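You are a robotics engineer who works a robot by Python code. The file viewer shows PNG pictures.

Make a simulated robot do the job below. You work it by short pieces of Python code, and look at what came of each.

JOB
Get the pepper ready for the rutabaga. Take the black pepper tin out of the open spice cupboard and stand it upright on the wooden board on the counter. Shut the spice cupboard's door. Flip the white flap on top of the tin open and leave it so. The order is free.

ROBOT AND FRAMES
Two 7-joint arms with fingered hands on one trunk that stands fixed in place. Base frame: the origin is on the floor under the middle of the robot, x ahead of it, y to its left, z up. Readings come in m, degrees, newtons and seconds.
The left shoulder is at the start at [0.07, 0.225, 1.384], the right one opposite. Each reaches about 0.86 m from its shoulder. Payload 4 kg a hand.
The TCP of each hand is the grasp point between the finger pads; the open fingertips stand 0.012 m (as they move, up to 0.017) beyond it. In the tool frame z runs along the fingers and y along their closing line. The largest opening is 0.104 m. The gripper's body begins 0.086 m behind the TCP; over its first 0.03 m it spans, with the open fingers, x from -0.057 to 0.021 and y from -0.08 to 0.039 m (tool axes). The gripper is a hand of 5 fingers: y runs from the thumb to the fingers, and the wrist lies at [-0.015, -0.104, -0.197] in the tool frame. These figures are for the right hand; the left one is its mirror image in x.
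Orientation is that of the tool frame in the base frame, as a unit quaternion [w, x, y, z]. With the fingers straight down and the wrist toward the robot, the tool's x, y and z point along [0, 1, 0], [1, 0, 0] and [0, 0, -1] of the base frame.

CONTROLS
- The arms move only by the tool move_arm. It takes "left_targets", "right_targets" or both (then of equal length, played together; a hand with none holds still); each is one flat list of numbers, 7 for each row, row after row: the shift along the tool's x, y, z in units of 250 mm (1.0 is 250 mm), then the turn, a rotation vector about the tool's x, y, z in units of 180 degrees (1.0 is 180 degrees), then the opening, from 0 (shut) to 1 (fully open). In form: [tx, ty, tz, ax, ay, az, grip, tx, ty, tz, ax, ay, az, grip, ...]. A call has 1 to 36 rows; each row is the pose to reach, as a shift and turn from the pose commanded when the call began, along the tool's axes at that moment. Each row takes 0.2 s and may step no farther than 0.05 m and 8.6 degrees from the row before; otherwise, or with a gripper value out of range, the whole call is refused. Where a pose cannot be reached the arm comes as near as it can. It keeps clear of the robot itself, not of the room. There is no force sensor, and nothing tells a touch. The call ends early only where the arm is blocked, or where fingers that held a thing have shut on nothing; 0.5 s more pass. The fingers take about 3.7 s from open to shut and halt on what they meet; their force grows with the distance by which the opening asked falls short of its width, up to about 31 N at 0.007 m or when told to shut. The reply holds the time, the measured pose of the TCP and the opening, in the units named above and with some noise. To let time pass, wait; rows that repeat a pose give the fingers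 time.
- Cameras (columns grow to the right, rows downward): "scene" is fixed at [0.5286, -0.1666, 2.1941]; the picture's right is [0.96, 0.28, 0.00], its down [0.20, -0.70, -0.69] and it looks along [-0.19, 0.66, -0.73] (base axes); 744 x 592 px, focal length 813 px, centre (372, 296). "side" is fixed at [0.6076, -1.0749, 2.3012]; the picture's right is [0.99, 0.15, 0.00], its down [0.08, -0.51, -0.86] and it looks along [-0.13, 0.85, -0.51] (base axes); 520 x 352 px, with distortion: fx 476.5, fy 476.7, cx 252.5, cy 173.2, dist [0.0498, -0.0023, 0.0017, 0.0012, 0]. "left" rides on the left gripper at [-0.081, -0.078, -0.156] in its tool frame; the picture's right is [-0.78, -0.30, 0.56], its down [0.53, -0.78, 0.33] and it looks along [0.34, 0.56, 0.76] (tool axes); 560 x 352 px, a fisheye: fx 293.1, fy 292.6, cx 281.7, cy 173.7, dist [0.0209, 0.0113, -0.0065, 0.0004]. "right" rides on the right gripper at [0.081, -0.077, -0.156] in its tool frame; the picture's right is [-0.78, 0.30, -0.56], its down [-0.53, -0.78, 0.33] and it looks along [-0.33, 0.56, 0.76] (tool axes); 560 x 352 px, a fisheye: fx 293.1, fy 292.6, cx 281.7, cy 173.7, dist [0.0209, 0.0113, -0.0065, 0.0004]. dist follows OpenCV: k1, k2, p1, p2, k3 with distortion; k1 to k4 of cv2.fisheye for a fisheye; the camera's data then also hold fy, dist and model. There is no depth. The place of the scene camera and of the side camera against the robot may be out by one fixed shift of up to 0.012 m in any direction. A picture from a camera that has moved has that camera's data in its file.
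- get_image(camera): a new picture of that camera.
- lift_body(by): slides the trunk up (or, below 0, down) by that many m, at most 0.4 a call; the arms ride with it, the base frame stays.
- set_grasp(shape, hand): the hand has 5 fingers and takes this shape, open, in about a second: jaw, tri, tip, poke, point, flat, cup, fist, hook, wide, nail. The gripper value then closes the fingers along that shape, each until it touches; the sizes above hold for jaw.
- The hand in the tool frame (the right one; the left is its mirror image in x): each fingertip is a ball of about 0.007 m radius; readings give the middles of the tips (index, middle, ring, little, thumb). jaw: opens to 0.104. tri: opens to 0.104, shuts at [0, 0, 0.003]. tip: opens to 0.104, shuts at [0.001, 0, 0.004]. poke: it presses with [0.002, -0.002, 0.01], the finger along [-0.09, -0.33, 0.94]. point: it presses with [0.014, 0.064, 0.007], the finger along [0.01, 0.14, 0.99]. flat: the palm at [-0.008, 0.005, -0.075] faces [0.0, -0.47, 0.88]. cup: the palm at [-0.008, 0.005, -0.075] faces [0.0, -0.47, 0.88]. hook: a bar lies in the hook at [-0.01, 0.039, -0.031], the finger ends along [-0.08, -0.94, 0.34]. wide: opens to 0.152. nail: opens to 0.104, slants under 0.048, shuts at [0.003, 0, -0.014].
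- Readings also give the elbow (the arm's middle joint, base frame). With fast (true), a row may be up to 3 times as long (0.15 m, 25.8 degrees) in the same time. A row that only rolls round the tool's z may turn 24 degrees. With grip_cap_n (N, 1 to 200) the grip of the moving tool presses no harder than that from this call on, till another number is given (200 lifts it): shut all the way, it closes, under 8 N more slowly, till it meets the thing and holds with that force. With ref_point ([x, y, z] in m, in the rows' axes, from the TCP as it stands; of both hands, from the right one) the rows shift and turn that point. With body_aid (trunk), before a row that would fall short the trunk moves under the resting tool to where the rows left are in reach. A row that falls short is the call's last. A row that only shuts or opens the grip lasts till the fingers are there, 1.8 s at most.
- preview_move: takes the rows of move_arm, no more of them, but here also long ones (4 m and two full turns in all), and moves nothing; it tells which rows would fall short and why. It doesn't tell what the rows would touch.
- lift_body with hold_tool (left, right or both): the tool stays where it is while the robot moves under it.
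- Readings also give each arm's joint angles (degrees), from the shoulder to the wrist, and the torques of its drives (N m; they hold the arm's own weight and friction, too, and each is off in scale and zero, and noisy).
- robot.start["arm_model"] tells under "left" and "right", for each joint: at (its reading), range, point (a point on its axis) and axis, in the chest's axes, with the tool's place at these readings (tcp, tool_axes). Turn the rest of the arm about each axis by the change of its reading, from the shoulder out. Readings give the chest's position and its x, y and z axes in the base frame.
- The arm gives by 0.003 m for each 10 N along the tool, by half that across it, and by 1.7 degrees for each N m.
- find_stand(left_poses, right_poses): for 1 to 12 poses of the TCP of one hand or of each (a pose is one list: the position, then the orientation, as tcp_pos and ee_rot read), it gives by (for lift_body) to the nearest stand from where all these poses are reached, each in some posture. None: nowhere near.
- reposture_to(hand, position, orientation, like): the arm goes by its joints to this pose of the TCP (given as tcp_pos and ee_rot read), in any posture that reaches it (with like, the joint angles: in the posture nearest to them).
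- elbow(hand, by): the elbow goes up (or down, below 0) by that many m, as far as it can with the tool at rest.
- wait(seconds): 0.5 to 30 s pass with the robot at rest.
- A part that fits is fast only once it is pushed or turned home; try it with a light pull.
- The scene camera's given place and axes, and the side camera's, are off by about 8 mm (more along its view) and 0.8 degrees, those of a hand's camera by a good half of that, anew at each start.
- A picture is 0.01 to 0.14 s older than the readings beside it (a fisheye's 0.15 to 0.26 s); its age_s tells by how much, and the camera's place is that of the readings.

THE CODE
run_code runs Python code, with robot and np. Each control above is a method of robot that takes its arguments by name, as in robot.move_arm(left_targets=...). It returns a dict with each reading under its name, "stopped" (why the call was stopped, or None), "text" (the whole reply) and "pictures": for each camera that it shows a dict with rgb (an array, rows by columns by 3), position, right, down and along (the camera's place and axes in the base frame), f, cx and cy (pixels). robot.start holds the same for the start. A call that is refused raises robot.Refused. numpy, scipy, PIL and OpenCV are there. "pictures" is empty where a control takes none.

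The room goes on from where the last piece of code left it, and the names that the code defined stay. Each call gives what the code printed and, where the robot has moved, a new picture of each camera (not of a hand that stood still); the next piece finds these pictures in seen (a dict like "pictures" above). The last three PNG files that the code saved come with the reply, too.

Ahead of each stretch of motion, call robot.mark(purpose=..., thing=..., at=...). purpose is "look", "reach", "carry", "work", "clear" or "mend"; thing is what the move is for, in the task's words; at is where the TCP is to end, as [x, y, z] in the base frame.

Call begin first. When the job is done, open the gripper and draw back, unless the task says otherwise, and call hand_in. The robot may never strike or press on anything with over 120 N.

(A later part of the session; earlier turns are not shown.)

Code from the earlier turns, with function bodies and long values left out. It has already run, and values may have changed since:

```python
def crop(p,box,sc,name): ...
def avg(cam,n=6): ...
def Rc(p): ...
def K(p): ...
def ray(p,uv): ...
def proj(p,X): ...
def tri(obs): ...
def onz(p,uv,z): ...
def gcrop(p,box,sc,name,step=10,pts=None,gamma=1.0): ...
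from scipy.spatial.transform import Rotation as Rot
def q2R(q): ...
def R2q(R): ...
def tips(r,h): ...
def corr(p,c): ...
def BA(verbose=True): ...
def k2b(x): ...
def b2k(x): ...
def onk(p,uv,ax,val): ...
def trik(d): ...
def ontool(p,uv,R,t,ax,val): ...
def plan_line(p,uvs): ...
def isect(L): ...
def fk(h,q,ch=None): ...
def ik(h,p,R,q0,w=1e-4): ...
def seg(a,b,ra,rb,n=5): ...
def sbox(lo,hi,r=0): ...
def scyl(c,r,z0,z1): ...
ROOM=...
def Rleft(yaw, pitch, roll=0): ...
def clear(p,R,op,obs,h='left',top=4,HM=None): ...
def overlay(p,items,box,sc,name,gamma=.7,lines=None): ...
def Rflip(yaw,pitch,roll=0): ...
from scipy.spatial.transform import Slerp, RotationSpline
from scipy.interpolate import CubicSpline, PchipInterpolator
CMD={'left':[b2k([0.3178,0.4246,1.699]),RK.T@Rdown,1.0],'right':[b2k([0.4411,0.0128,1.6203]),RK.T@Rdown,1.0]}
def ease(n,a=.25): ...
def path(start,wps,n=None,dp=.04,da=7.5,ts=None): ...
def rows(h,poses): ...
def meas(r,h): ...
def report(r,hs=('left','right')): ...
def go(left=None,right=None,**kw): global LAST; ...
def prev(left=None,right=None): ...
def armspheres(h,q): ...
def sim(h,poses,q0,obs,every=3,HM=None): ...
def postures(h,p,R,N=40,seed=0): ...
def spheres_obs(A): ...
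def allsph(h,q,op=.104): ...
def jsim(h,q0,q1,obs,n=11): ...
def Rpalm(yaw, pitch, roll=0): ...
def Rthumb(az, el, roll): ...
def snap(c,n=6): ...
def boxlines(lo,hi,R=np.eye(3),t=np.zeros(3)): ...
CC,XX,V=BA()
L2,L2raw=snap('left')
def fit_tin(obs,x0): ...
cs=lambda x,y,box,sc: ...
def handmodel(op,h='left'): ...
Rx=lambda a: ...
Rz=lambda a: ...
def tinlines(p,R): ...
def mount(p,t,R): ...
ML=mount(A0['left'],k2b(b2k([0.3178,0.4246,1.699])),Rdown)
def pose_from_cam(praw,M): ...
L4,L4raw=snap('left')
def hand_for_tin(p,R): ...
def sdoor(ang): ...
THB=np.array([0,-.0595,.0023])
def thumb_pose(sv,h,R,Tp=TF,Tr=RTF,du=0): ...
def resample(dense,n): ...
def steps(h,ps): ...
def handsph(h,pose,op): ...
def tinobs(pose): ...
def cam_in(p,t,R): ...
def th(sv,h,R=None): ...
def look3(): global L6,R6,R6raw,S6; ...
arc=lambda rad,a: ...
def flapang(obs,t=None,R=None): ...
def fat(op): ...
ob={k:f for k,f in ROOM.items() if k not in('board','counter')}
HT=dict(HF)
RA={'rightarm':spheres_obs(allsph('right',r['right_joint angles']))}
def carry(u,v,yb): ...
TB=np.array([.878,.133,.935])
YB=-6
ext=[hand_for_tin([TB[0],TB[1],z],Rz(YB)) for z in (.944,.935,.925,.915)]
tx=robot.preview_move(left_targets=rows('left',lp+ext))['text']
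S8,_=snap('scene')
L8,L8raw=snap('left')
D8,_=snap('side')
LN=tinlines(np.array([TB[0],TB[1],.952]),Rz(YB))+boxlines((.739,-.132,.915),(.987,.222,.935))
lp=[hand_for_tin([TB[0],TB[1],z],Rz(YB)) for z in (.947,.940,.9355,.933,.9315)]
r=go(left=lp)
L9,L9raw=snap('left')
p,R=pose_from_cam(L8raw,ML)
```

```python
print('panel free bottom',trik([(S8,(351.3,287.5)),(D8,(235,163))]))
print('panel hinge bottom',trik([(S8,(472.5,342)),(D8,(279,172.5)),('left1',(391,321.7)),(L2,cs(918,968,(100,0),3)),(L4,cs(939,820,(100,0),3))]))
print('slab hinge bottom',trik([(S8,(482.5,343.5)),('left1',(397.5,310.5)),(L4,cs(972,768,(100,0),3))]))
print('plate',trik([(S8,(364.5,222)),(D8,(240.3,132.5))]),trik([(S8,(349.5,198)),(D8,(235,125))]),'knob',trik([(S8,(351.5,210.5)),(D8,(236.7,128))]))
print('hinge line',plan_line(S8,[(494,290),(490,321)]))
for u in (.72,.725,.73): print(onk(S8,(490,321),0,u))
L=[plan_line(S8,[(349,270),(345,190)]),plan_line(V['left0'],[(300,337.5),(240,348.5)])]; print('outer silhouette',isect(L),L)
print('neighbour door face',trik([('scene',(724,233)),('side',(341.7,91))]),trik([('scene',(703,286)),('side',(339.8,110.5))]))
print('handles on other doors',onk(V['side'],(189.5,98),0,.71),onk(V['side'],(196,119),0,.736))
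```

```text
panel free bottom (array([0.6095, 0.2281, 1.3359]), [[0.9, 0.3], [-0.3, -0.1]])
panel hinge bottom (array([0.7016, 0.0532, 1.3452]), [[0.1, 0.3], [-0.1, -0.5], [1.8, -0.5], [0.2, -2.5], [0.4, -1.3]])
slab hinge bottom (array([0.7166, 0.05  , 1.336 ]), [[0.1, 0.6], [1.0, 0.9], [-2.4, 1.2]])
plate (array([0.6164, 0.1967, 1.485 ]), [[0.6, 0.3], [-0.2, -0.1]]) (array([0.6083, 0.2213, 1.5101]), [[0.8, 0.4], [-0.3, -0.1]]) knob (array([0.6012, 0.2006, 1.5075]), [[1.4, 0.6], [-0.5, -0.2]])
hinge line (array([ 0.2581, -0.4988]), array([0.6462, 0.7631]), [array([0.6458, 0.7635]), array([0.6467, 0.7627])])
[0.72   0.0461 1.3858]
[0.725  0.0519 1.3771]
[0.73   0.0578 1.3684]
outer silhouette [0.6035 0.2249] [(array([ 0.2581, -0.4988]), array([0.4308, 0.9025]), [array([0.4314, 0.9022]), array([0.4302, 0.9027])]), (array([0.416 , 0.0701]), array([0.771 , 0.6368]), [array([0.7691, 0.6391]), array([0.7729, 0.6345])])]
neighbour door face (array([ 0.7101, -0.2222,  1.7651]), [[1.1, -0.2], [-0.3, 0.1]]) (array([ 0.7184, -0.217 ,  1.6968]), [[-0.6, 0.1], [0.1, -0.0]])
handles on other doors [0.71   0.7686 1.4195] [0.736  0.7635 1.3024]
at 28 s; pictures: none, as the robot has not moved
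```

```python
HG=np.array([.725,.053])
def dax(ang):
    a=np.radians(270-ang); e=np.array([np.cos(a),np.sin(a)]); return e,np.array([e[1],-e[0]])
def sdoor(ang,handle=False):
    e,n=dax(ang); b=sbox((0,-.018,1.333),(.22,.004,2.2)) if not handle else sbox((.15,0,1.40),(.205,.035,1.58))
    return lambda X:b(np.c_[(X[:,:2]-HG)@e,(X[:,:2]-HG)@n,X[:,2]])
ROOM['door']=sdoor(150); ROOM['handle']=sdoor(150,True)
ROOM['cupL']=sbox((.715,.72,1.30),(1.05,1.6,2.2))
ftin=sbox((-.0225,-.043,0),(.0225,.043,.145)); ROOM['tin']=lambda X:ftin((X-TB)@Rz(YB))
def dpose(ang,gap=0,rad=.187,z=1.365,yaw=None,pitch=22):
    e,n=dax(ang); R=Rflip(np.interp(ang,[0,80,150],[-25,-50,-38]) if yaw is None else yaw,pitch)
    return (np.r_[HG+rad*e+(.003+.0085+gap)*n,z]-R@THB,R,1.0)
H0=hand_for_tin([TB[0],TB[1],.936],Rz(YB)); Rp=H0[1]; bk=-Rz(YB)[:,0]
rel=[(H0[0],Rp,0.0),(H0[0],Rp,1.0)]
D0=dpose(150,.022); sl=Slerp([0,1],Rot.from_matrix([Rp,D0[1]]))
W=np.array([[*H0[0],0],[*(H0[0]+.016*bk+[0,0,.03]),0],[*(H0[0]+.035*bk+[0,0,.09]),0],[.755,.13,1.135,.15],[.66,.15,1.205,.6],[.622,.175,1.29,.92],[*D0[0],1]])
c=np.r_[0,np.cumsum(np.linalg.norm(np.diff(W[:,:3],axis=0),axis=1))]; fW=CubicSpline(c/c[-1],W,bc_type='natural'); fa=PchipInterpolator(c/c[-1],W[:,3])
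up=[(fW(t)[:3],sl(np.clip(fa(t),0,1)).as_matrix(),1.0) for t in ease(18,.3)]
HO=fat(.104); print(D0[0],steps('left',rel+up))
q=sim('left',up,r['left_joint angles'],{k:f for k,f in ROOM.items() if k not in('board','counter')},1,HM=HO)
print([clear(p_,R_,0,{k:f for k,f in ROOM.items() if k not in('board','counter','tin')},top=1,HM=HO)[0] for p_,R_,_ in up[:8]])
angs=list(np.linspace(150,0,14)); HN={k:v for k,v in HO.items() if k!='thumb'}
for a in angs:
    q=sim('left',[dpose(a)],q,{**ROOM,**RA,'door':sdoor(a),'handle':sdoor(a,True)},1,HM=HN)
prev(left=rel+up+[dpose(a) for a in angs])
```

```text
[0.6222 0.1861 1.3659] (np.float64(0.038289693219596015), np.float64(5.264365336503147))
0 [0.86  0.132 0.969] [   8.   35.   37.   53.   89.  -47. -161.] e0.000 elb [0.39 0.21 1.13] [(0.0017, 'thumb', 'tin')] (0.033, 'lug')
1 [0.853 0.133 0.981] [   5.   35.   37.   58.   87.  -46. -157.] e0.000 elb [0.38 0.22 1.12] [(0.0044, 'thumb', 'tin')] (0.04, 'lug')
2 [0.845 0.134 0.999] [   2.   35.   38.   64.   86.  -46. -151.] e0.000 elb [0.37 0.23 1.12] [(0.0082, 'thumb', 'tin')] (0.052, 'pot')
3 [0.837 0.135 1.026] [  -2.   36.   39.   71.   83.  -47. -144.] e0.000 elb [0.36 0.25 1.12] [(0.014, 'cam', 'lug')] (0.062, 'oven')
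4 [0.826 0.135 1.058] [  -5.   37.   40.   78.   80.  -48. -136.] e0.000 elb [0.35 0.26 1.13] [(0.0218, 'middle', 'tin')] (0.065, 'oven')
5 [0.806 0.133 1.089] [  -9.   37.   43.   87.   79.  -50. -129.] e0.000 elb [0.34 0.28 1.13] [(0.0417, 'thumb', 'tin')] (0.072, 'oven')
6 [0.78  0.131 1.116] [ -14.   37.   47.   94.   79.  -53. -125.] e0.000 elb [0.32 0.29 1.13] [(0.0625, 'index', 'ric')] (0.079, 'door')
7 [0.749 0.13  1.139] [ -18.   36.   51.  101.   81.  -57. -123.] e0.000 elb [0.3  0.3  1.13] [(0.0521, 'wrist', 'door')] (0.059, 'door')
8 [0.718 0.134 1.159] [ -22.   34.   56.  106.   86.  -62. -123.] e0.000 elb [0.29 0.31 1.14] [(0.0432, 'wrist', 'door')] (0.05, 'door')
9 [0.687 0.141 1.18 ] [ -24.   34.   62.  109.   93.  -68. -125.] e0.000 elb [0.28 0.32 1.14] [(0.0365, 'wrist', 'door')] (0.054, 'door')
10 [0.661 0.15  1.204] [ -27.   34.   68.  110.  100.  -75. -126.] e0.000 elb [0.27 0.33 1.15] [(0.0282, 'wrist', 'door')] (0.066, 'door')
11 [0.64  0.16  1.233] [ -28.   36.   73.  110.  107.  -81. -125.] e0.000 elb [0.28 0.34 1.16] [(0.0141, 'palm', 'door')] (0.081, 'door')
12 [0.627 0.17  1.267] [ -29.   40.   78.  108.  113.  -87. -124.] e0.000 elb [0.29 0.35 1.17] [(0.0154, 'palm', 'door')] (0.096, 'door')
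13 [0.621 0.177 1.3  ] [ -29.   44.   82.  106.  116.  -90. -121.] e0.000 elb [0.3  0.36 1.19] [(0.0001, 'thumb', 'door')] (0.105, 'door')
14 [0.62  0.181 1.327] [ -29.   47.   85.  104.  119.  -92. -119.] e0.000 elb [0.32 0.36 1.2 ] [(-0.0142, 'thumb', 'door')] (0.109, 'door')
15 [0.621 0.184 1.347] [ -30.   50.   87.  103.  120.  -93. -117.] e0.000 elb [0.33 0.37 1.21] [(-0.0119, 'thumb', 'door')] (0.111, 'door')
16 [0.622 0.185 1.36 ] [ -30.   52.   88.  102.  121.  -94. -116.] e0.000 elb [0.33 0.37 1.22] [(-0.0101, 'thumb', 'door')] (0.112, 'door')
17 [0.622 0.186 1.366] [ -30.   53.   88.  101.  121.  -94. -115.] e0.000 elb [0.34 0.37 1.22] [(-0.0093, 'thumb', 'door')] (0.112, 'door')
[(0.0334, 'wrist', 'ric'), (0.0309, 'cam', 'lug'), (0.0206, 'cam', 'lug'), (0.014, 'cam', 'lug'), (0.0252, 'cam', 'lug'), (0.0464, 'index', 'ric'), (0.0625, 'index', 'ric'), (0.0521, 'wrist', 'door')]
0 [0.603 0.175 1.366] [ -30.   50.   89.  106.  121.  -93. -112.] e0.000 elb [0.33 0.37 1.21] [(0.034, 'palm', 'door')] (0.112, 'door')
0 [0.57  0.156 1.366] [ -30.   48.   91.  113.  124.  -93. -108.] e0.000 elb [0.32 0.36 1.2 ] [(0.0336, 'palm', 'door')] (0.115, 'door')
0 [0.541 0.132 1.366] [ -30.   46.   90.  120.  125.  -91. -105.] e0.000 elb [0.31 0.36 1.2 ] [(0.0348, 'palm', 'door')] (0.119, 'door')
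0 [0.518 0.102 1.366] [ -29.   45.   89.  126.  126.  -88. -102.] e0.000 elb [0.31 0.36 1.19] [(0.0389, 'palm', 'door')] (0.119, 'handle')
0 [0.502 0.069 1.366] [-29.  45.  86. 131. 126. -84. -99.] e0.000 elb [0.31 0.36 1.19] [(0.0445, 'palm', 'door')] (0.118, 'handle')
0 [0.493 0.034 1.366] [-29.  48.  81. 135. 124. -79. -97.] e0.000 elb [0.32 0.36 1.2 ] [(0.0477, 'palm', 'door')] (0.118, 'handle')
0 [ 0.492 -0.002  1.366] [-29.  52.  75. 137. 121. -72. -96.] e0.000 elb [0.34 0.36 1.22] [(0.0505, 'palm', 'handle')] (0.12, 'handle')
0 [ 0.501 -0.042  1.366] [-30.  58.  69. 139. 113. -62. -89.] e0.000 elb [0.36 0.37 1.24] [(0.049, 'palm', 'handle')] (0.122, 'handle')
0 [ 0.519 -0.079  1.366] [-31.  66.  62. 139. 102. -51. -80.] e0.000 elb [0.39 0.37 1.28] [(0.0483, 'palm', 'handle')] (0.123, 'handle')
0 [ 0.543 -0.113  1.366] [-33.  76.  57. 137.  92. -42. -70.] e0.000 elb [0.42 0.36 1.32] [(0.0483, 'palm', 'handle')] (0.122, 'handle')
0 [ 0.573 -0.141  1.366] [-35.  85.  53. 132.  82. -35. -60.] e0.000 elb [0.44 0.34 1.37] [(0.0482, 'palm', 'handle')] (0.117, 'handle')
0 [ 0.608 -0.164  1.366] [-38.  93.  51. 126.  74. -29. -50.] e0.000 elb [0.46 0.32 1.4 ] [(0.0488, 'palm', 'handle')] (0.113, 'handle')
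0 [ 0.646 -0.179  1.366] [-41.  99.  51. 120.  69. -26. -43.] e0.000 elb [0.48 0.3  1.43] [(0.0502, 'palm', 'handle')] (0.109, 'handle')
0 [ 0.686 -0.187  1.366] [-44. 104.  51. 112.  66. -23. -39.] e0.000 elb [0.48 0.28 1.44] [(0.049, 'little', 'hood')] (0.106, 'handle')
every row is in reach
left fingertips at the last pose, as now bent (base frame): [[0.635, 0.313, 1.36], [0.64, 0.316, 1.375], [0.641, 0.319, 1.391], [0.636, 0.318, 1.411], [0.604, 0.4, 1.366]]
at 28 s; pictures: scene, side
```

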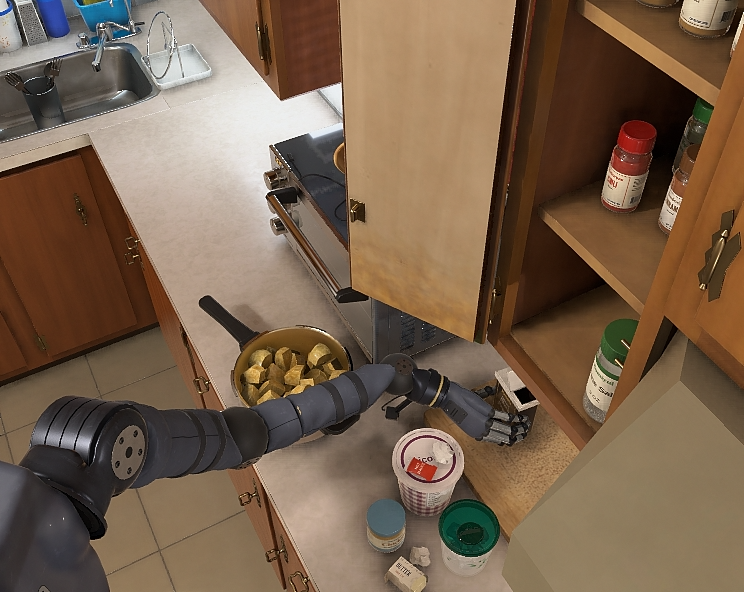

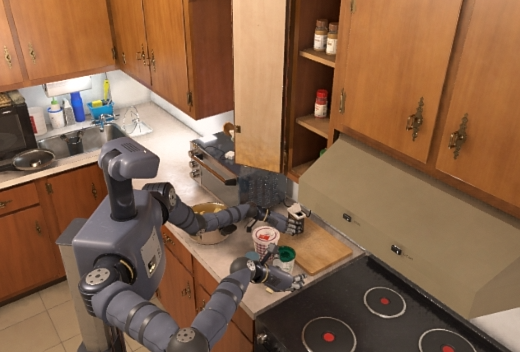

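```python
def dpose(ang,gap=0,rad=.193,z=1.365,yaw=None,pitch=22):
    e,n=dax(ang); R=Rflip(np.interp(ang,[0,70,150],[-25,-50,-48]) if yaw is None else yaw,pitch)
    return (np.r_[HG+rad*e+(.003+.0085+gap)*n,z]-R@THB,R,1.0)
D0=dpose(150,.036); sl=Slerp([0,1],Rot.from_matrix([Rp,D0[1]])); lf=Rz(YB)[:,1]
W=np.array([[*H0[0],0],[*(H0[0]+.010*bk+.002*lf+[0,0,.03]),0],[*(H0[0]+.024*bk+.002*lf+[0,0,.09]),0],[.76,.135,1.13,.15],[.665,.165,1.195,.62],[.625,.198,1.285,.95],[*D0[0],1]])
c=np.r_[0,np.cumsum(np.linalg.norm(np.diff(W[:,:3],axis=0),axis=1))]; fW=CubicSpline(c/c[-1],W,bc_type='natural'); fa=PchipInterpolator(c/c[-1],W[:,3])
up=[(fW(t)[:3],sl(np.clip(fa(t),0,1)).as_matrix(),1.0) for t in ease(19,.3)]
print(D0[0],steps('left',rel+up))
q=sim('left',up,r['left_joint angles'],{k:f for k,f in ROOM.items() if k not in('board','counter')},1,HM=HO)
print([clear(p_,R_,0,{k:f for k,f in ROOM.items() if k not in('board','counter','tin','door')},top=1,HM=HO)[0] for p_,R_,_ in up])
for a in angs[::2]:
    q=sim('left',[dpose(a)],q,{**ROOM,**RA,'door':sdoor(a),'handle':sdoor(a,True)},1,HM=HN)
prev(left=rel+up+[dpose(a) for a in angs])
```

```text
[0.624  0.2057 1.3659] (np.float64(0.037547839705219285), np.float64(6.889944479678242))
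0 [0.861 0.132 0.969] [   8.   36.   37.   52.   89.  -47. -162.] e0.000 elb [0.39 0.21 1.13] [(0.0017, 'thumb', 'tin')] (0.033, 'lug')
1 [0.857 0.133 0.981] [   6.   36.   37.   56.   88.  -47. -158.] e0.000 elb [0.38 0.22 1.13] [(0.0041, 'thumb', 'tin')] (0.041, 'lug')
2 [0.852 0.135 0.999] [   3.   36.   38.   62.   86.  -46. -153.] e0.000 elb [0.37 0.23 1.13] [(0.007, 'thumb', 'tin')] (0.054, 'pot')
3 [0.847 0.136 1.024] [   1.   37.   38.   67.   84.  -47. -146.] e0.000 elb [0.37 0.24 1.13] [(0.0091, 'index', 'tin')] (0.059, 'oven')
4 [0.839 0.136 1.054] [  -3.   38.   39.   74.   82.  -48. -139.] e0.000 elb [0.36 0.26 1.13] [(0.0124, 'middle', 'tin')] (0.06, 'oven')
5 [0.821 0.135 1.083] [  -7.   38.   42.   82.   80.  -50. -132.] e0.000 elb [0.35 0.27 1.13] [(0.0278, 'middle', 'tin')] (0.064, 'oven')
6 [0.794 0.134 1.108] [ -12.   38.   46.   90.   81.  -53. -128.] e0.000 elb [0.33 0.29 1.13] [(0.0588, 'thumb', 'tin')] (0.07, 'oven')
7 [0.762 0.135 1.129] [ -16.   37.   50.   97.   83.  -57. -127.] e0.000 elb [0.31 0.3  1.14] [(0.0614, 'wrist', 'door')] (0.068, 'door')
8 [0.731 0.14  1.147] [ -20.   36.   55.  101.   89.  -63. -128.] e0.000 elb [0.3  0.31 1.14] [(0.053, 'wrist', 'door')] (0.06, 'door')
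9 [0.701 0.149 1.165] [ -23.   36.   61.  102.   96.  -71. -131.] e0.000 elb [0.29 0.32 1.14] [(0.0496, 'wrist', 'door')] (0.064, 'door')
10 [0.674 0.16  1.186] [ -25.   37.   66.  101.  104.  -79. -134.] e0.000 elb [0.29 0.33 1.15] [(0.0437, 'wrist', 'door')] (0.075, 'door')
11 [0.653 0.173 1.211] [ -27.   39.   71.  100.  110.  -87. -135.] e0.000 elb [0.29 0.34 1.16] [(0.0287, 'palm', 'door')] (0.088, 'door')
12 [0.637 0.185 1.241] [ -28.   42.   76.   97.  116.  -94. -134.] e0.000 elb [0.3  0.35 1.18] [(0.008, 'palm', 'door')] (0.103, 'door')
13 [0.627 0.196 1.274] [ -28.   46.   79.   94.  121. -100. -132.] e0.000 elb [0.32 0.36 1.19] [(0.0104, 'palm', 'door')] (0.117, 'door')
14 [0.623 0.201 1.305] [ -29.   50.   82.   93.  124. -102. -129.] e0.000 elb [0.33 0.36 1.21] [(0.0103, 'thumb', 'door')] (0.123, 'door')
15 [0.623 0.204 1.329] [ -29.   53.   85.   91.  125. -103. -127.] e0.000 elb [0.34 0.37 1.22] [(0.0097, 'thumb', 'door')] (0.126, 'door')
16 [0.623 0.205 1.348] [ -29.   55.   86.   90.  126. -104. -125.] e0.000 elb [0.35 0.37 1.23] [(0.011, 'thumb', 'door')] (0.127, 'door')
17 [0.624 0.205 1.36 ] [ -29.   57.   87.   90.  127. -104. -124.] e0.000 elb [0.35 0.37 1.24] [(0.0117, 'thumb', 'door')] (0.127, 'door')
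18 [0.624 0.206 1.366] [ -29.   57.   88.   89.  127. -104. -123.] e0.000 elb [0.36 0.37 1.24] [(0.0121, 'thumb', 'door')] (0.128, 'door')
[(0.0343, 'wrist', 'ric'), (0.0345, 'cam', 'lug'), (0.0276, 'cam', 'lug'), (0.0235, 'cam', 'lug'), (0.0301, 'cam', 'lug'), (0.0463, 'cam', 'lug'), (0.0591, 'index', 'ric'), (0.0675, 'index', 'ric'), (0.0769, 'wrist', 'ovenh'), (0.0777, 'wrist', 'ovenh'), (0.0731, 'cam', 'ovenh'), (0.0728, 'cam', 'ovenh'), (0.0765, 'palm', 'handle'), (0.0553, 'palm', 'handle'), (0.0417, 'palm', 'handle'), (0.0372, 'palm', 'handle'), (0.0348, 'thumb', 'handle'), (0.0238, 'thumb', 'handle'), (0.0185, 'thumb', 'handle')]
0 [0.593 0.188 1.366] [ -29.   53.   89.   98.  128. -102. -118.] e0.000 elb [0.34 0.37 1.23] [(0.0377, 'palm', 'door')] (0.12, 'door')
0 [0.532 0.14  1.366] [ -30.   47.   90.  116.  131.  -97. -109.] e0.000 elb [0.31 0.36 1.2 ] [(0.0426, 'palm', 'door')] (0.127, 'door')
0 [0.494 0.073 1.366] [ -29.   45.   86.  130.  129.  -86. -101.] e0.000 elb [0.31 0.36 1.19] [(0.051, 'palm', 'door')] (0.121, 'handle')
0 [ 0.486 -0.003  1.366] [-29.  52.  76. 138. 121. -72. -95.] e0.000 elb [0.34 0.36 1.22] [(0.056, 'palm', 'handle')] (0.121, 'handle')
0 [ 0.512 -0.081  1.366] [-32.  66.  63. 139. 106. -51. -84.] e0.000 elb [0.39 0.37 1.28] [(0.0521, 'palm', 'handle')] (0.123, 'handle')
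0 [ 0.568 -0.145  1.366] [-37.  86.  54. 132.  84. -34. -62.] e0.000 elb [0.44 0.34 1.37] [(0.0516, 'palm', 'handle')] (0.116, 'handle')
0 [ 0.644 -0.185  1.366] [-45. 100.  54. 119.  69. -26. -43.] e0.000 elb [0.48 0.3  1.43] [(0.0514, 'little', 'hood')] (0.106, 'handle')
every row is in reach
left fingertips at the last pose, as now bent (base frame): [[0.639, 0.309, 1.36], [0.644, 0.312, 1.375], [0.646, 0.315, 1.391], [0.64, 0.314, 1.411], [0.609, 0.396, 1.366]]
at 28 s; pictures: scene, side
```

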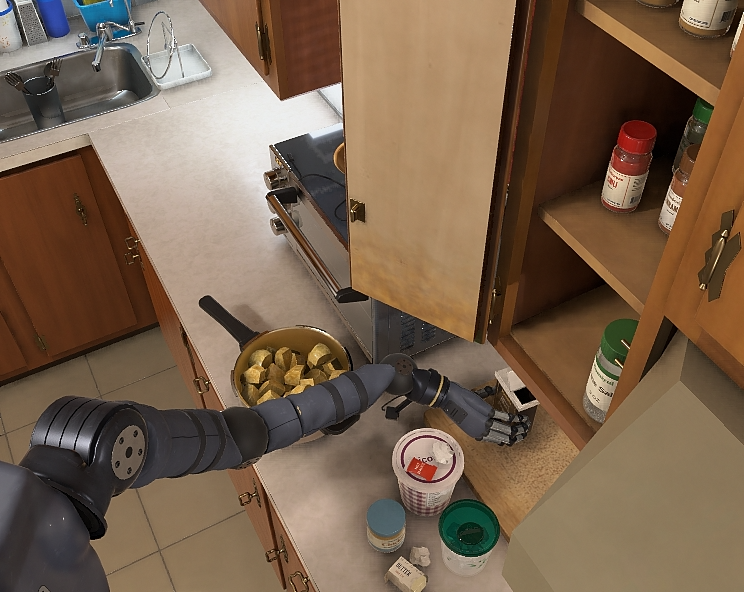

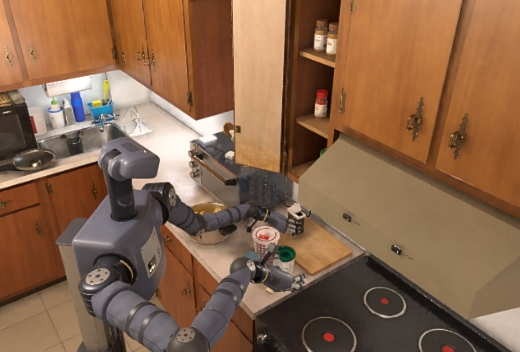

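```python
W[4,:3]=[.657,.170,1.19]; W[5,:3]=[.611,.208,1.28]
c=np.r_[0,np.cumsum(np.linalg.norm(np.diff(W[:,:3],axis=0),axis=1))]; fW=CubicSpline(c/c[-1],W,bc_type='natural'); fa=PchipInterpolator(c/c[-1],W[:,3])
up=[(fW(t)[:3],sl(np.clip(fa(t),0,1)).as_matrix(),1.0) for t in ease(19,.3)]
cl=[clear(p_,R_,0,{k:f for k,f in ROOM.items() if k not in('board','counter','tin')},top=1,HM=HO)[0] for p_,R_,_ in up]; print(cl); assert min(cl)[0]>.008
tx=robot.preview_move(left_targets=rows('left',rel+up))['text']; assert 'every row is in reach' in tx
robot.mark(purpose='clear',thing='black pepper tin',at=k2b(H0[0]).tolist())
r=go(left=rel,grip_cap_n=200)
La,_=snap('left',2); gcrop(La,(120,110,400,352),4,'c.png',20,gamma=.6)
assert r['left_opening']>.1 and not r['stopped']
robot.mark(purpose='reach',thing="spice cupboard's door",at=k2b(D0[0]).tolist())
r=go(left=up)
Sa,_=snap('scene'); La,Laraw=snap('left'); Da,_=snap('side')
def doorlines(ang):
    e,n=dax(ang); R=np.array([[*e,0],[*n,0],[0,0,1]]).T; return boxlines((0,-.016,1.335),(.218,.003,1.6),R,np.r_[HG,0])
overlay(La,[(x,.007) for x in tips(r,'left')],(0,0,560,352),3,'a.png',lines=doorlines(150),gamma=.7)
overlay(Sa,[(x,.007) for x in tips(r,'left')],(220,150,600,470),3,'b.png',lines=doorlines(150),gamma=.7)
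```

```text
[(0.0343, 'wrist', 'ric'), (0.0342, 'cam', 'lug'), (0.0273, 'cam', 'lug'), (0.0235, 'cam', 'lug'), (0.0312, 'cam', 'lug'), (0.0485, 'index', 'ric'), (0.0612, 'index', 'ric'), (0.0592, 'wrist', 'door'), (0.0547, 'wrist', 'door'), (0.0534, 'wrist', 'door'), (0.0509, 'palm', 'door'), (0.0349, 'palm', 'door'), (0.0224, 'palm', 'door'), (0.0259, 'palm', 'door'), (0.0176, 'thumb', 'door'), (0.012, 'thumb', 'door'), (0.0123, 'thumb', 'door'), (0.0123, 'thumb', 'door'), (0.0121, 'thumb', 'door')]
t 29.3 stopped None chest [0.0009, 0.0002, 1.3842]
left k [0.8639 0.1305 0.9635] err [ 0.001  -0.0011  0.0001] [0.07 0.08 0.24] open 0.0983 
  q [9.6, 35.4, 36.9, 50.1, 88.8, -46.3, -163.3] tq [5.85, 19.66, 2.03, 7.27, 0.94, 0.18, 0.07] elbow k [0.3891 0.2104 1.1294] 
  tips [[-0.0065, 0.0568, 0.0026], [0.0118, 0.059, 0.0045], [0.028, 0.0588, 0.001], [0.0431, 0.0558, -0.0183], [-0.0003, -0.0608, 0.0002]]
Traceback (most recent call last):
  File "code46", line 10, in <module>
    assert r['left_opening']>.1 and not r['stopped']
           ^^^^^^^^^^^^^^^^^^^^^^^^^^^^^^^^^^^^^^^^^
AssertionError
at 29 s; pictures: scene, left, side, c.png
```

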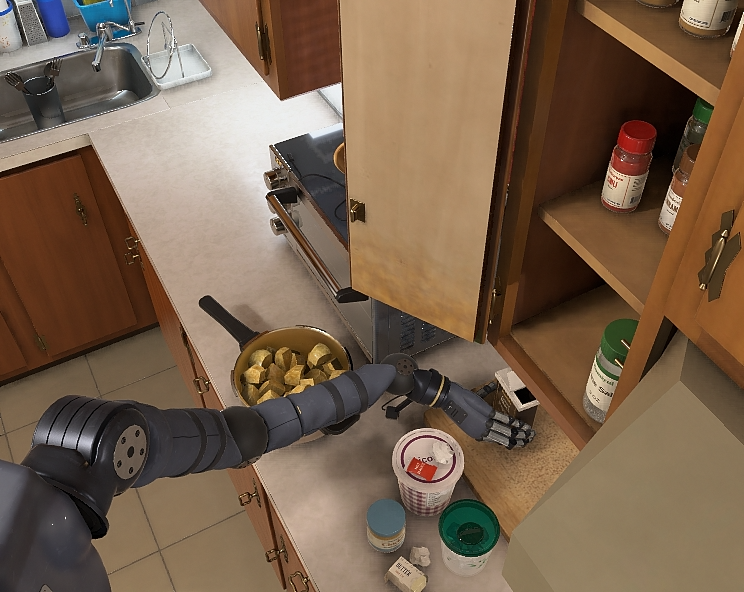

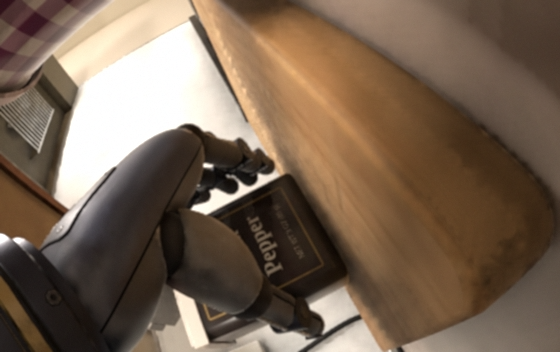

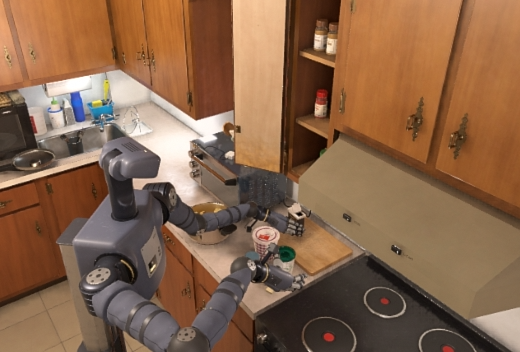

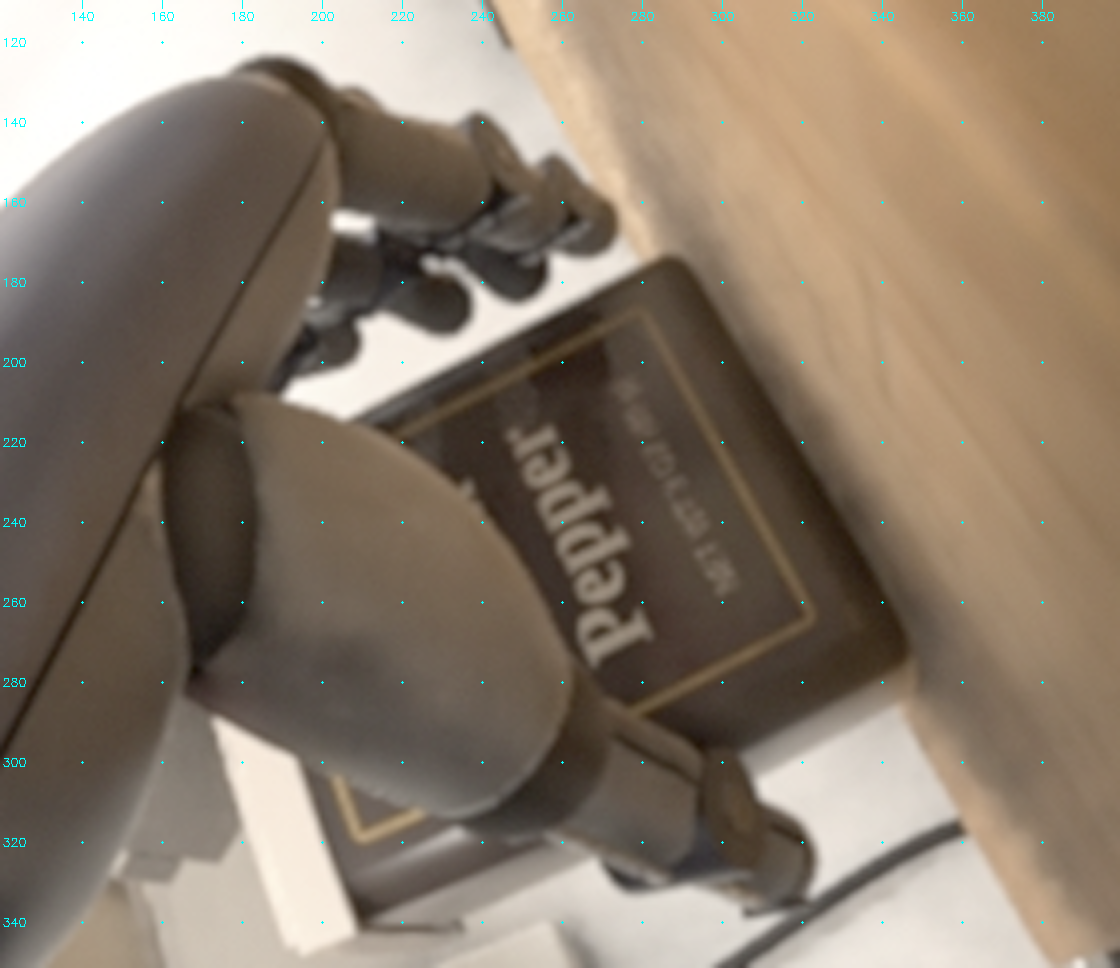

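```python
robot.mark(purpose='reach',thing="spice cupboard's door",at=k2b(D0[0]).tolist())
r=go(left=up)
Sa,_=snap('scene'); La,Laraw=snap('left'); Da,_=snap('side')
def doorlines(ang):
    e,n=dax(ang); R=np.array([[*e,0],[*n,0],[0,0,1]]).T; return boxlines((0,-.016,1.335),(.218,.003,1.6),R,np.r_[HG,0])
overlay(La,[(x,.007) for x in tips(r,'left')],(0,0,560,352),3,'a.png',lines=doorlines(150),gamma=.7)
overlay(Sa,[(x,.007) for x in tips(r,'left')],(220,150,600,470),3,'b.png',lines=doorlines(150),gamma=.7)
```

```text
t 33.4 stopped None chest [0.0012, 0.0003, 1.3841]
left k [0.6235 0.2053 1.3654] err [-0.0005 -0.0003 -0.0005] [-0.02  0.18  0.14] open 0.0964 
  q [-33.3, 57.4, 88.6, 89.5, 128.7, -102.4, -124.3] tq [0.03, 18.09, 4.25, 2.48, 0.87, 0.82, 0.06] elbow k [0.3494 0.3734 1.2488] 
  tips [[-0.0065, 0.0568, 0.0026], [0.0118, 0.059, 0.0045], [0.0281, 0.06, 0.0011], [0.0428, 0.057, -0.019], [-0.001, -0.059, 0.0013]]
at 42 s; pictures: scene, left, side, a.png, b.png
```

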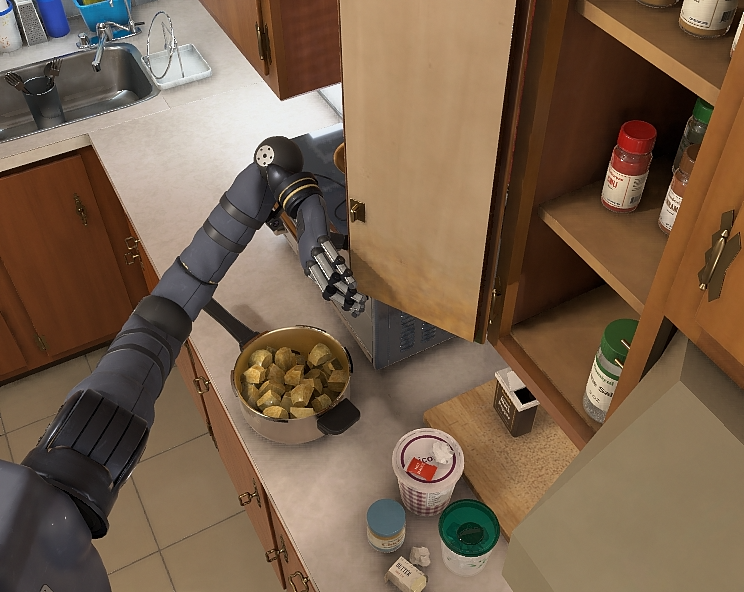

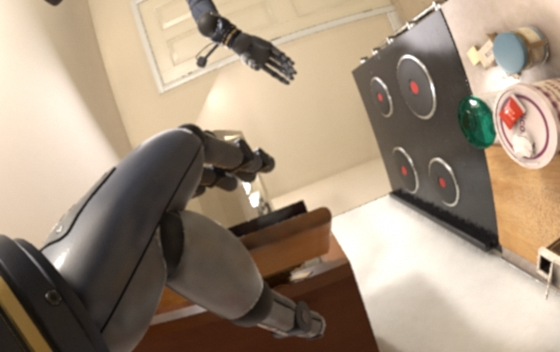

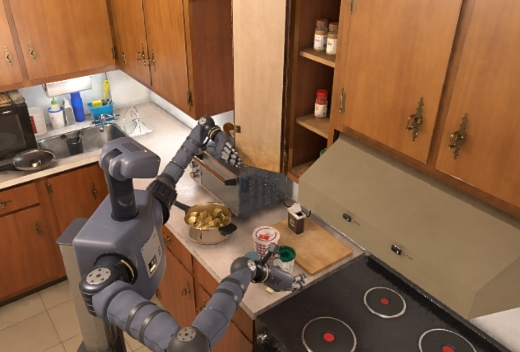

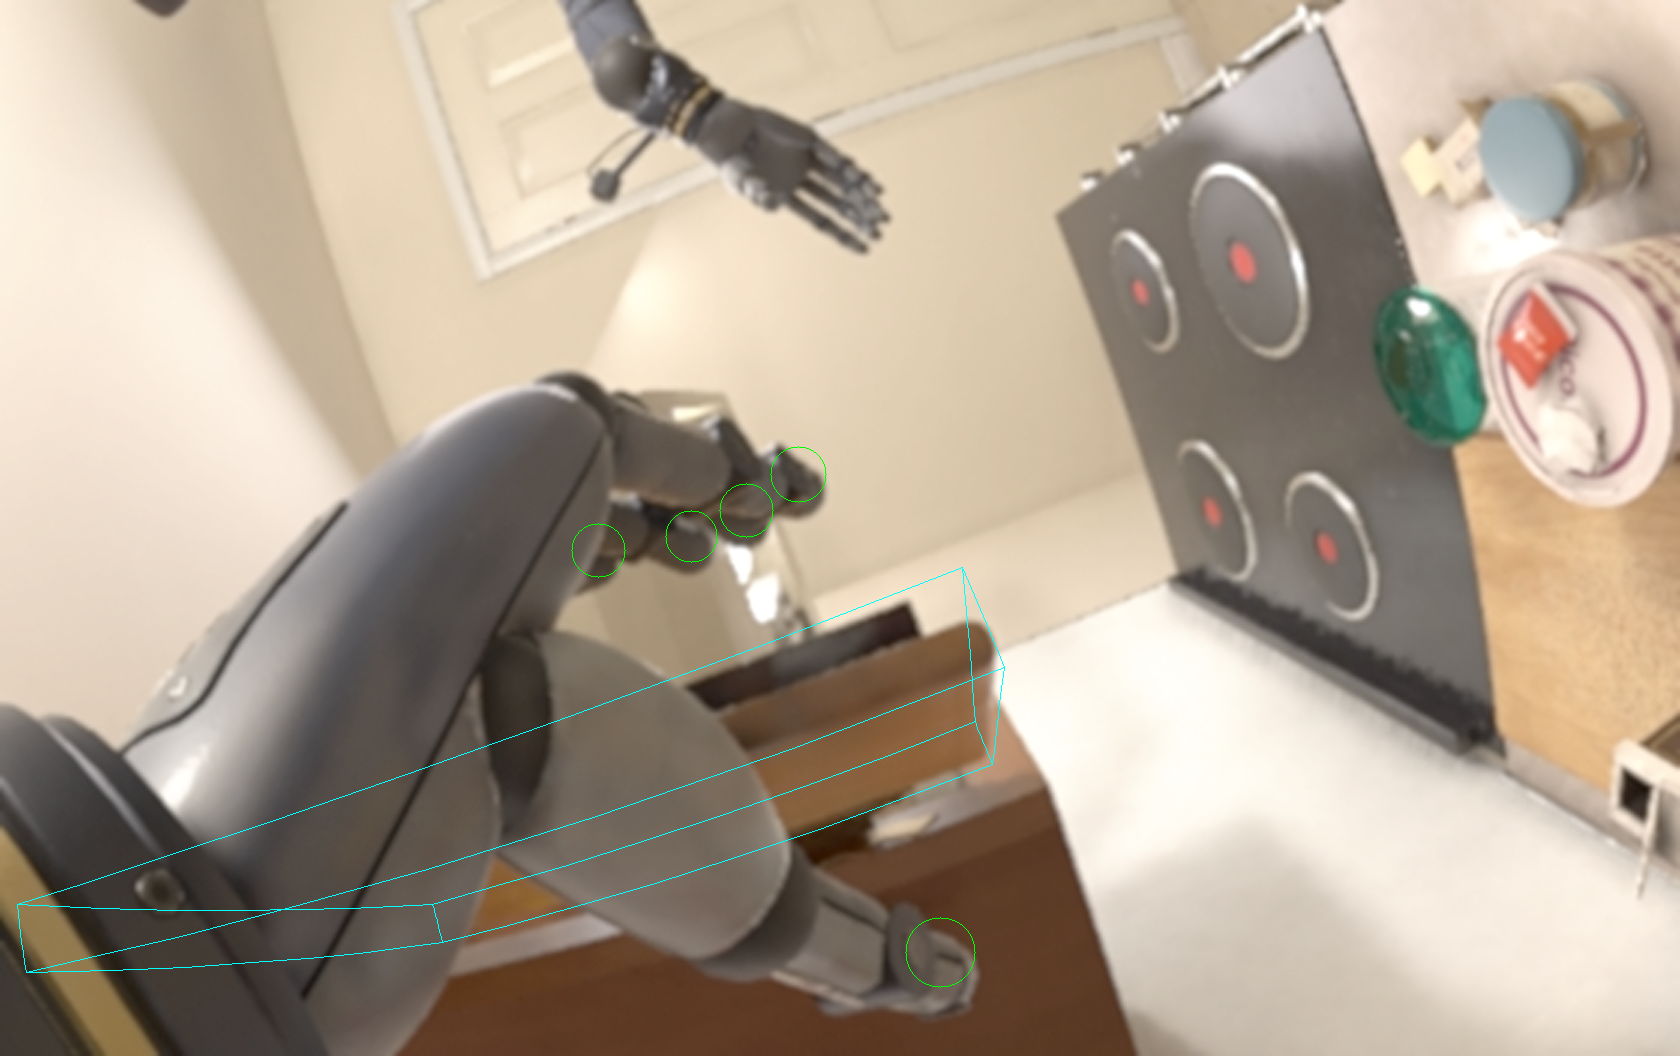

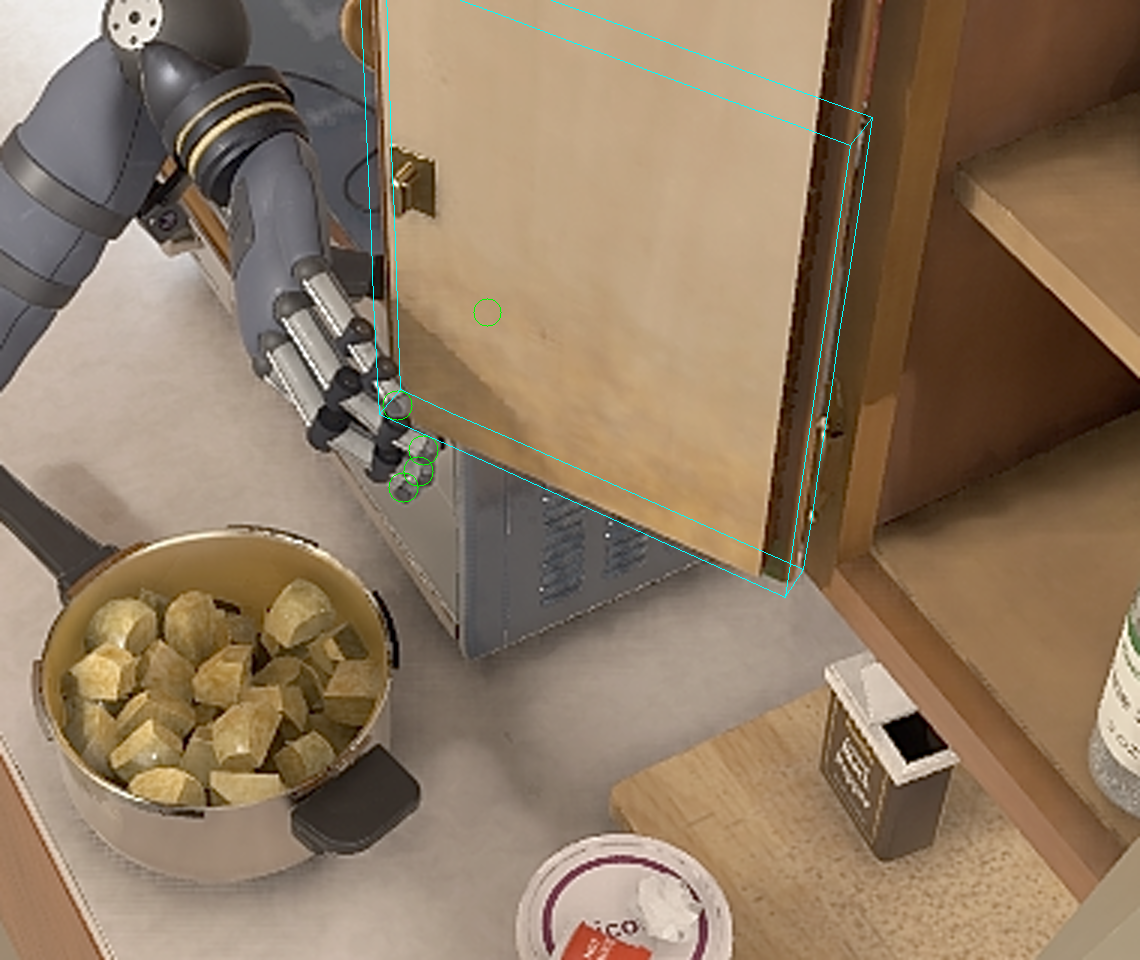

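```python
a0=160.5; d0=D0[0]-dpose(a0)[0]
es=ease(24,.25); lp=[]
for e_ in es:
    a=a0+(11-a0)*e_; p_,R_,_=dpose(a); lp.append((p_+d0*max(0,1-e_*6),R_,1.0))
print(d0,steps('left',lp))
tx=robot.preview_move(left_targets=rows('left',lp+[dpose(4),dpose(-2)]))['text']; assert 'every row is in reach' in tx
robot.mark(purpose='work',thing="spice cupboard's door",at=k2b(lp[-1][0]).tolist())
r=go(left=lp)
Sb,_=snap('scene',3); Lb,Lbraw=snap('left',3); Db,_=snap('side',3); Rb,_=snap('right',3)
tp=[(x,.007) for x in tips(r,'left')]
overlay(Lb,tp,(0,0,560,352),3,'a.png',lines=doorlines(11),gamma=.7)
overlay(Sb,tp,(350,150,700,500),3,'b.png',lines=doorlines(11),gamma=.7)
overlay(Rb,tp,(0,150,280,352),5,'c.png',lines=doorlines(11),gamma=.7)
```

```text
[-0.0018  0.0051  0.    ] (np.float64(0.029567835433344795), np.float64(2.821793989031441))
t 49.5 stopped None chest [0.0003, 0.0001, 1.3842]
left k [ 0.6476 -0.1854  1.3663] err [ 0.0013 -0.0001  0.0004] [-0.15  0.21  0.13] open 0.1011 
  q [-44.3, 100.2, 53.4, 118.8, 68.4, -25.3, -42.2] tq [6.92, 10.04, 7.08, -1.4, -0.14, 0.9, 0.0] elbow k [0.4799 0.2944 1.4275] 
  tips [[-0.0065, 0.0568, 0.0026], [0.0118, 0.059, 0.0045], [0.0281, 0.06, 0.0011], [0.0428, 0.057, -0.019], [-0.0001, -0.0606, 0.001]]
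at 49 s; pictures: scene, left, side, a.png, b.png, c.png
```

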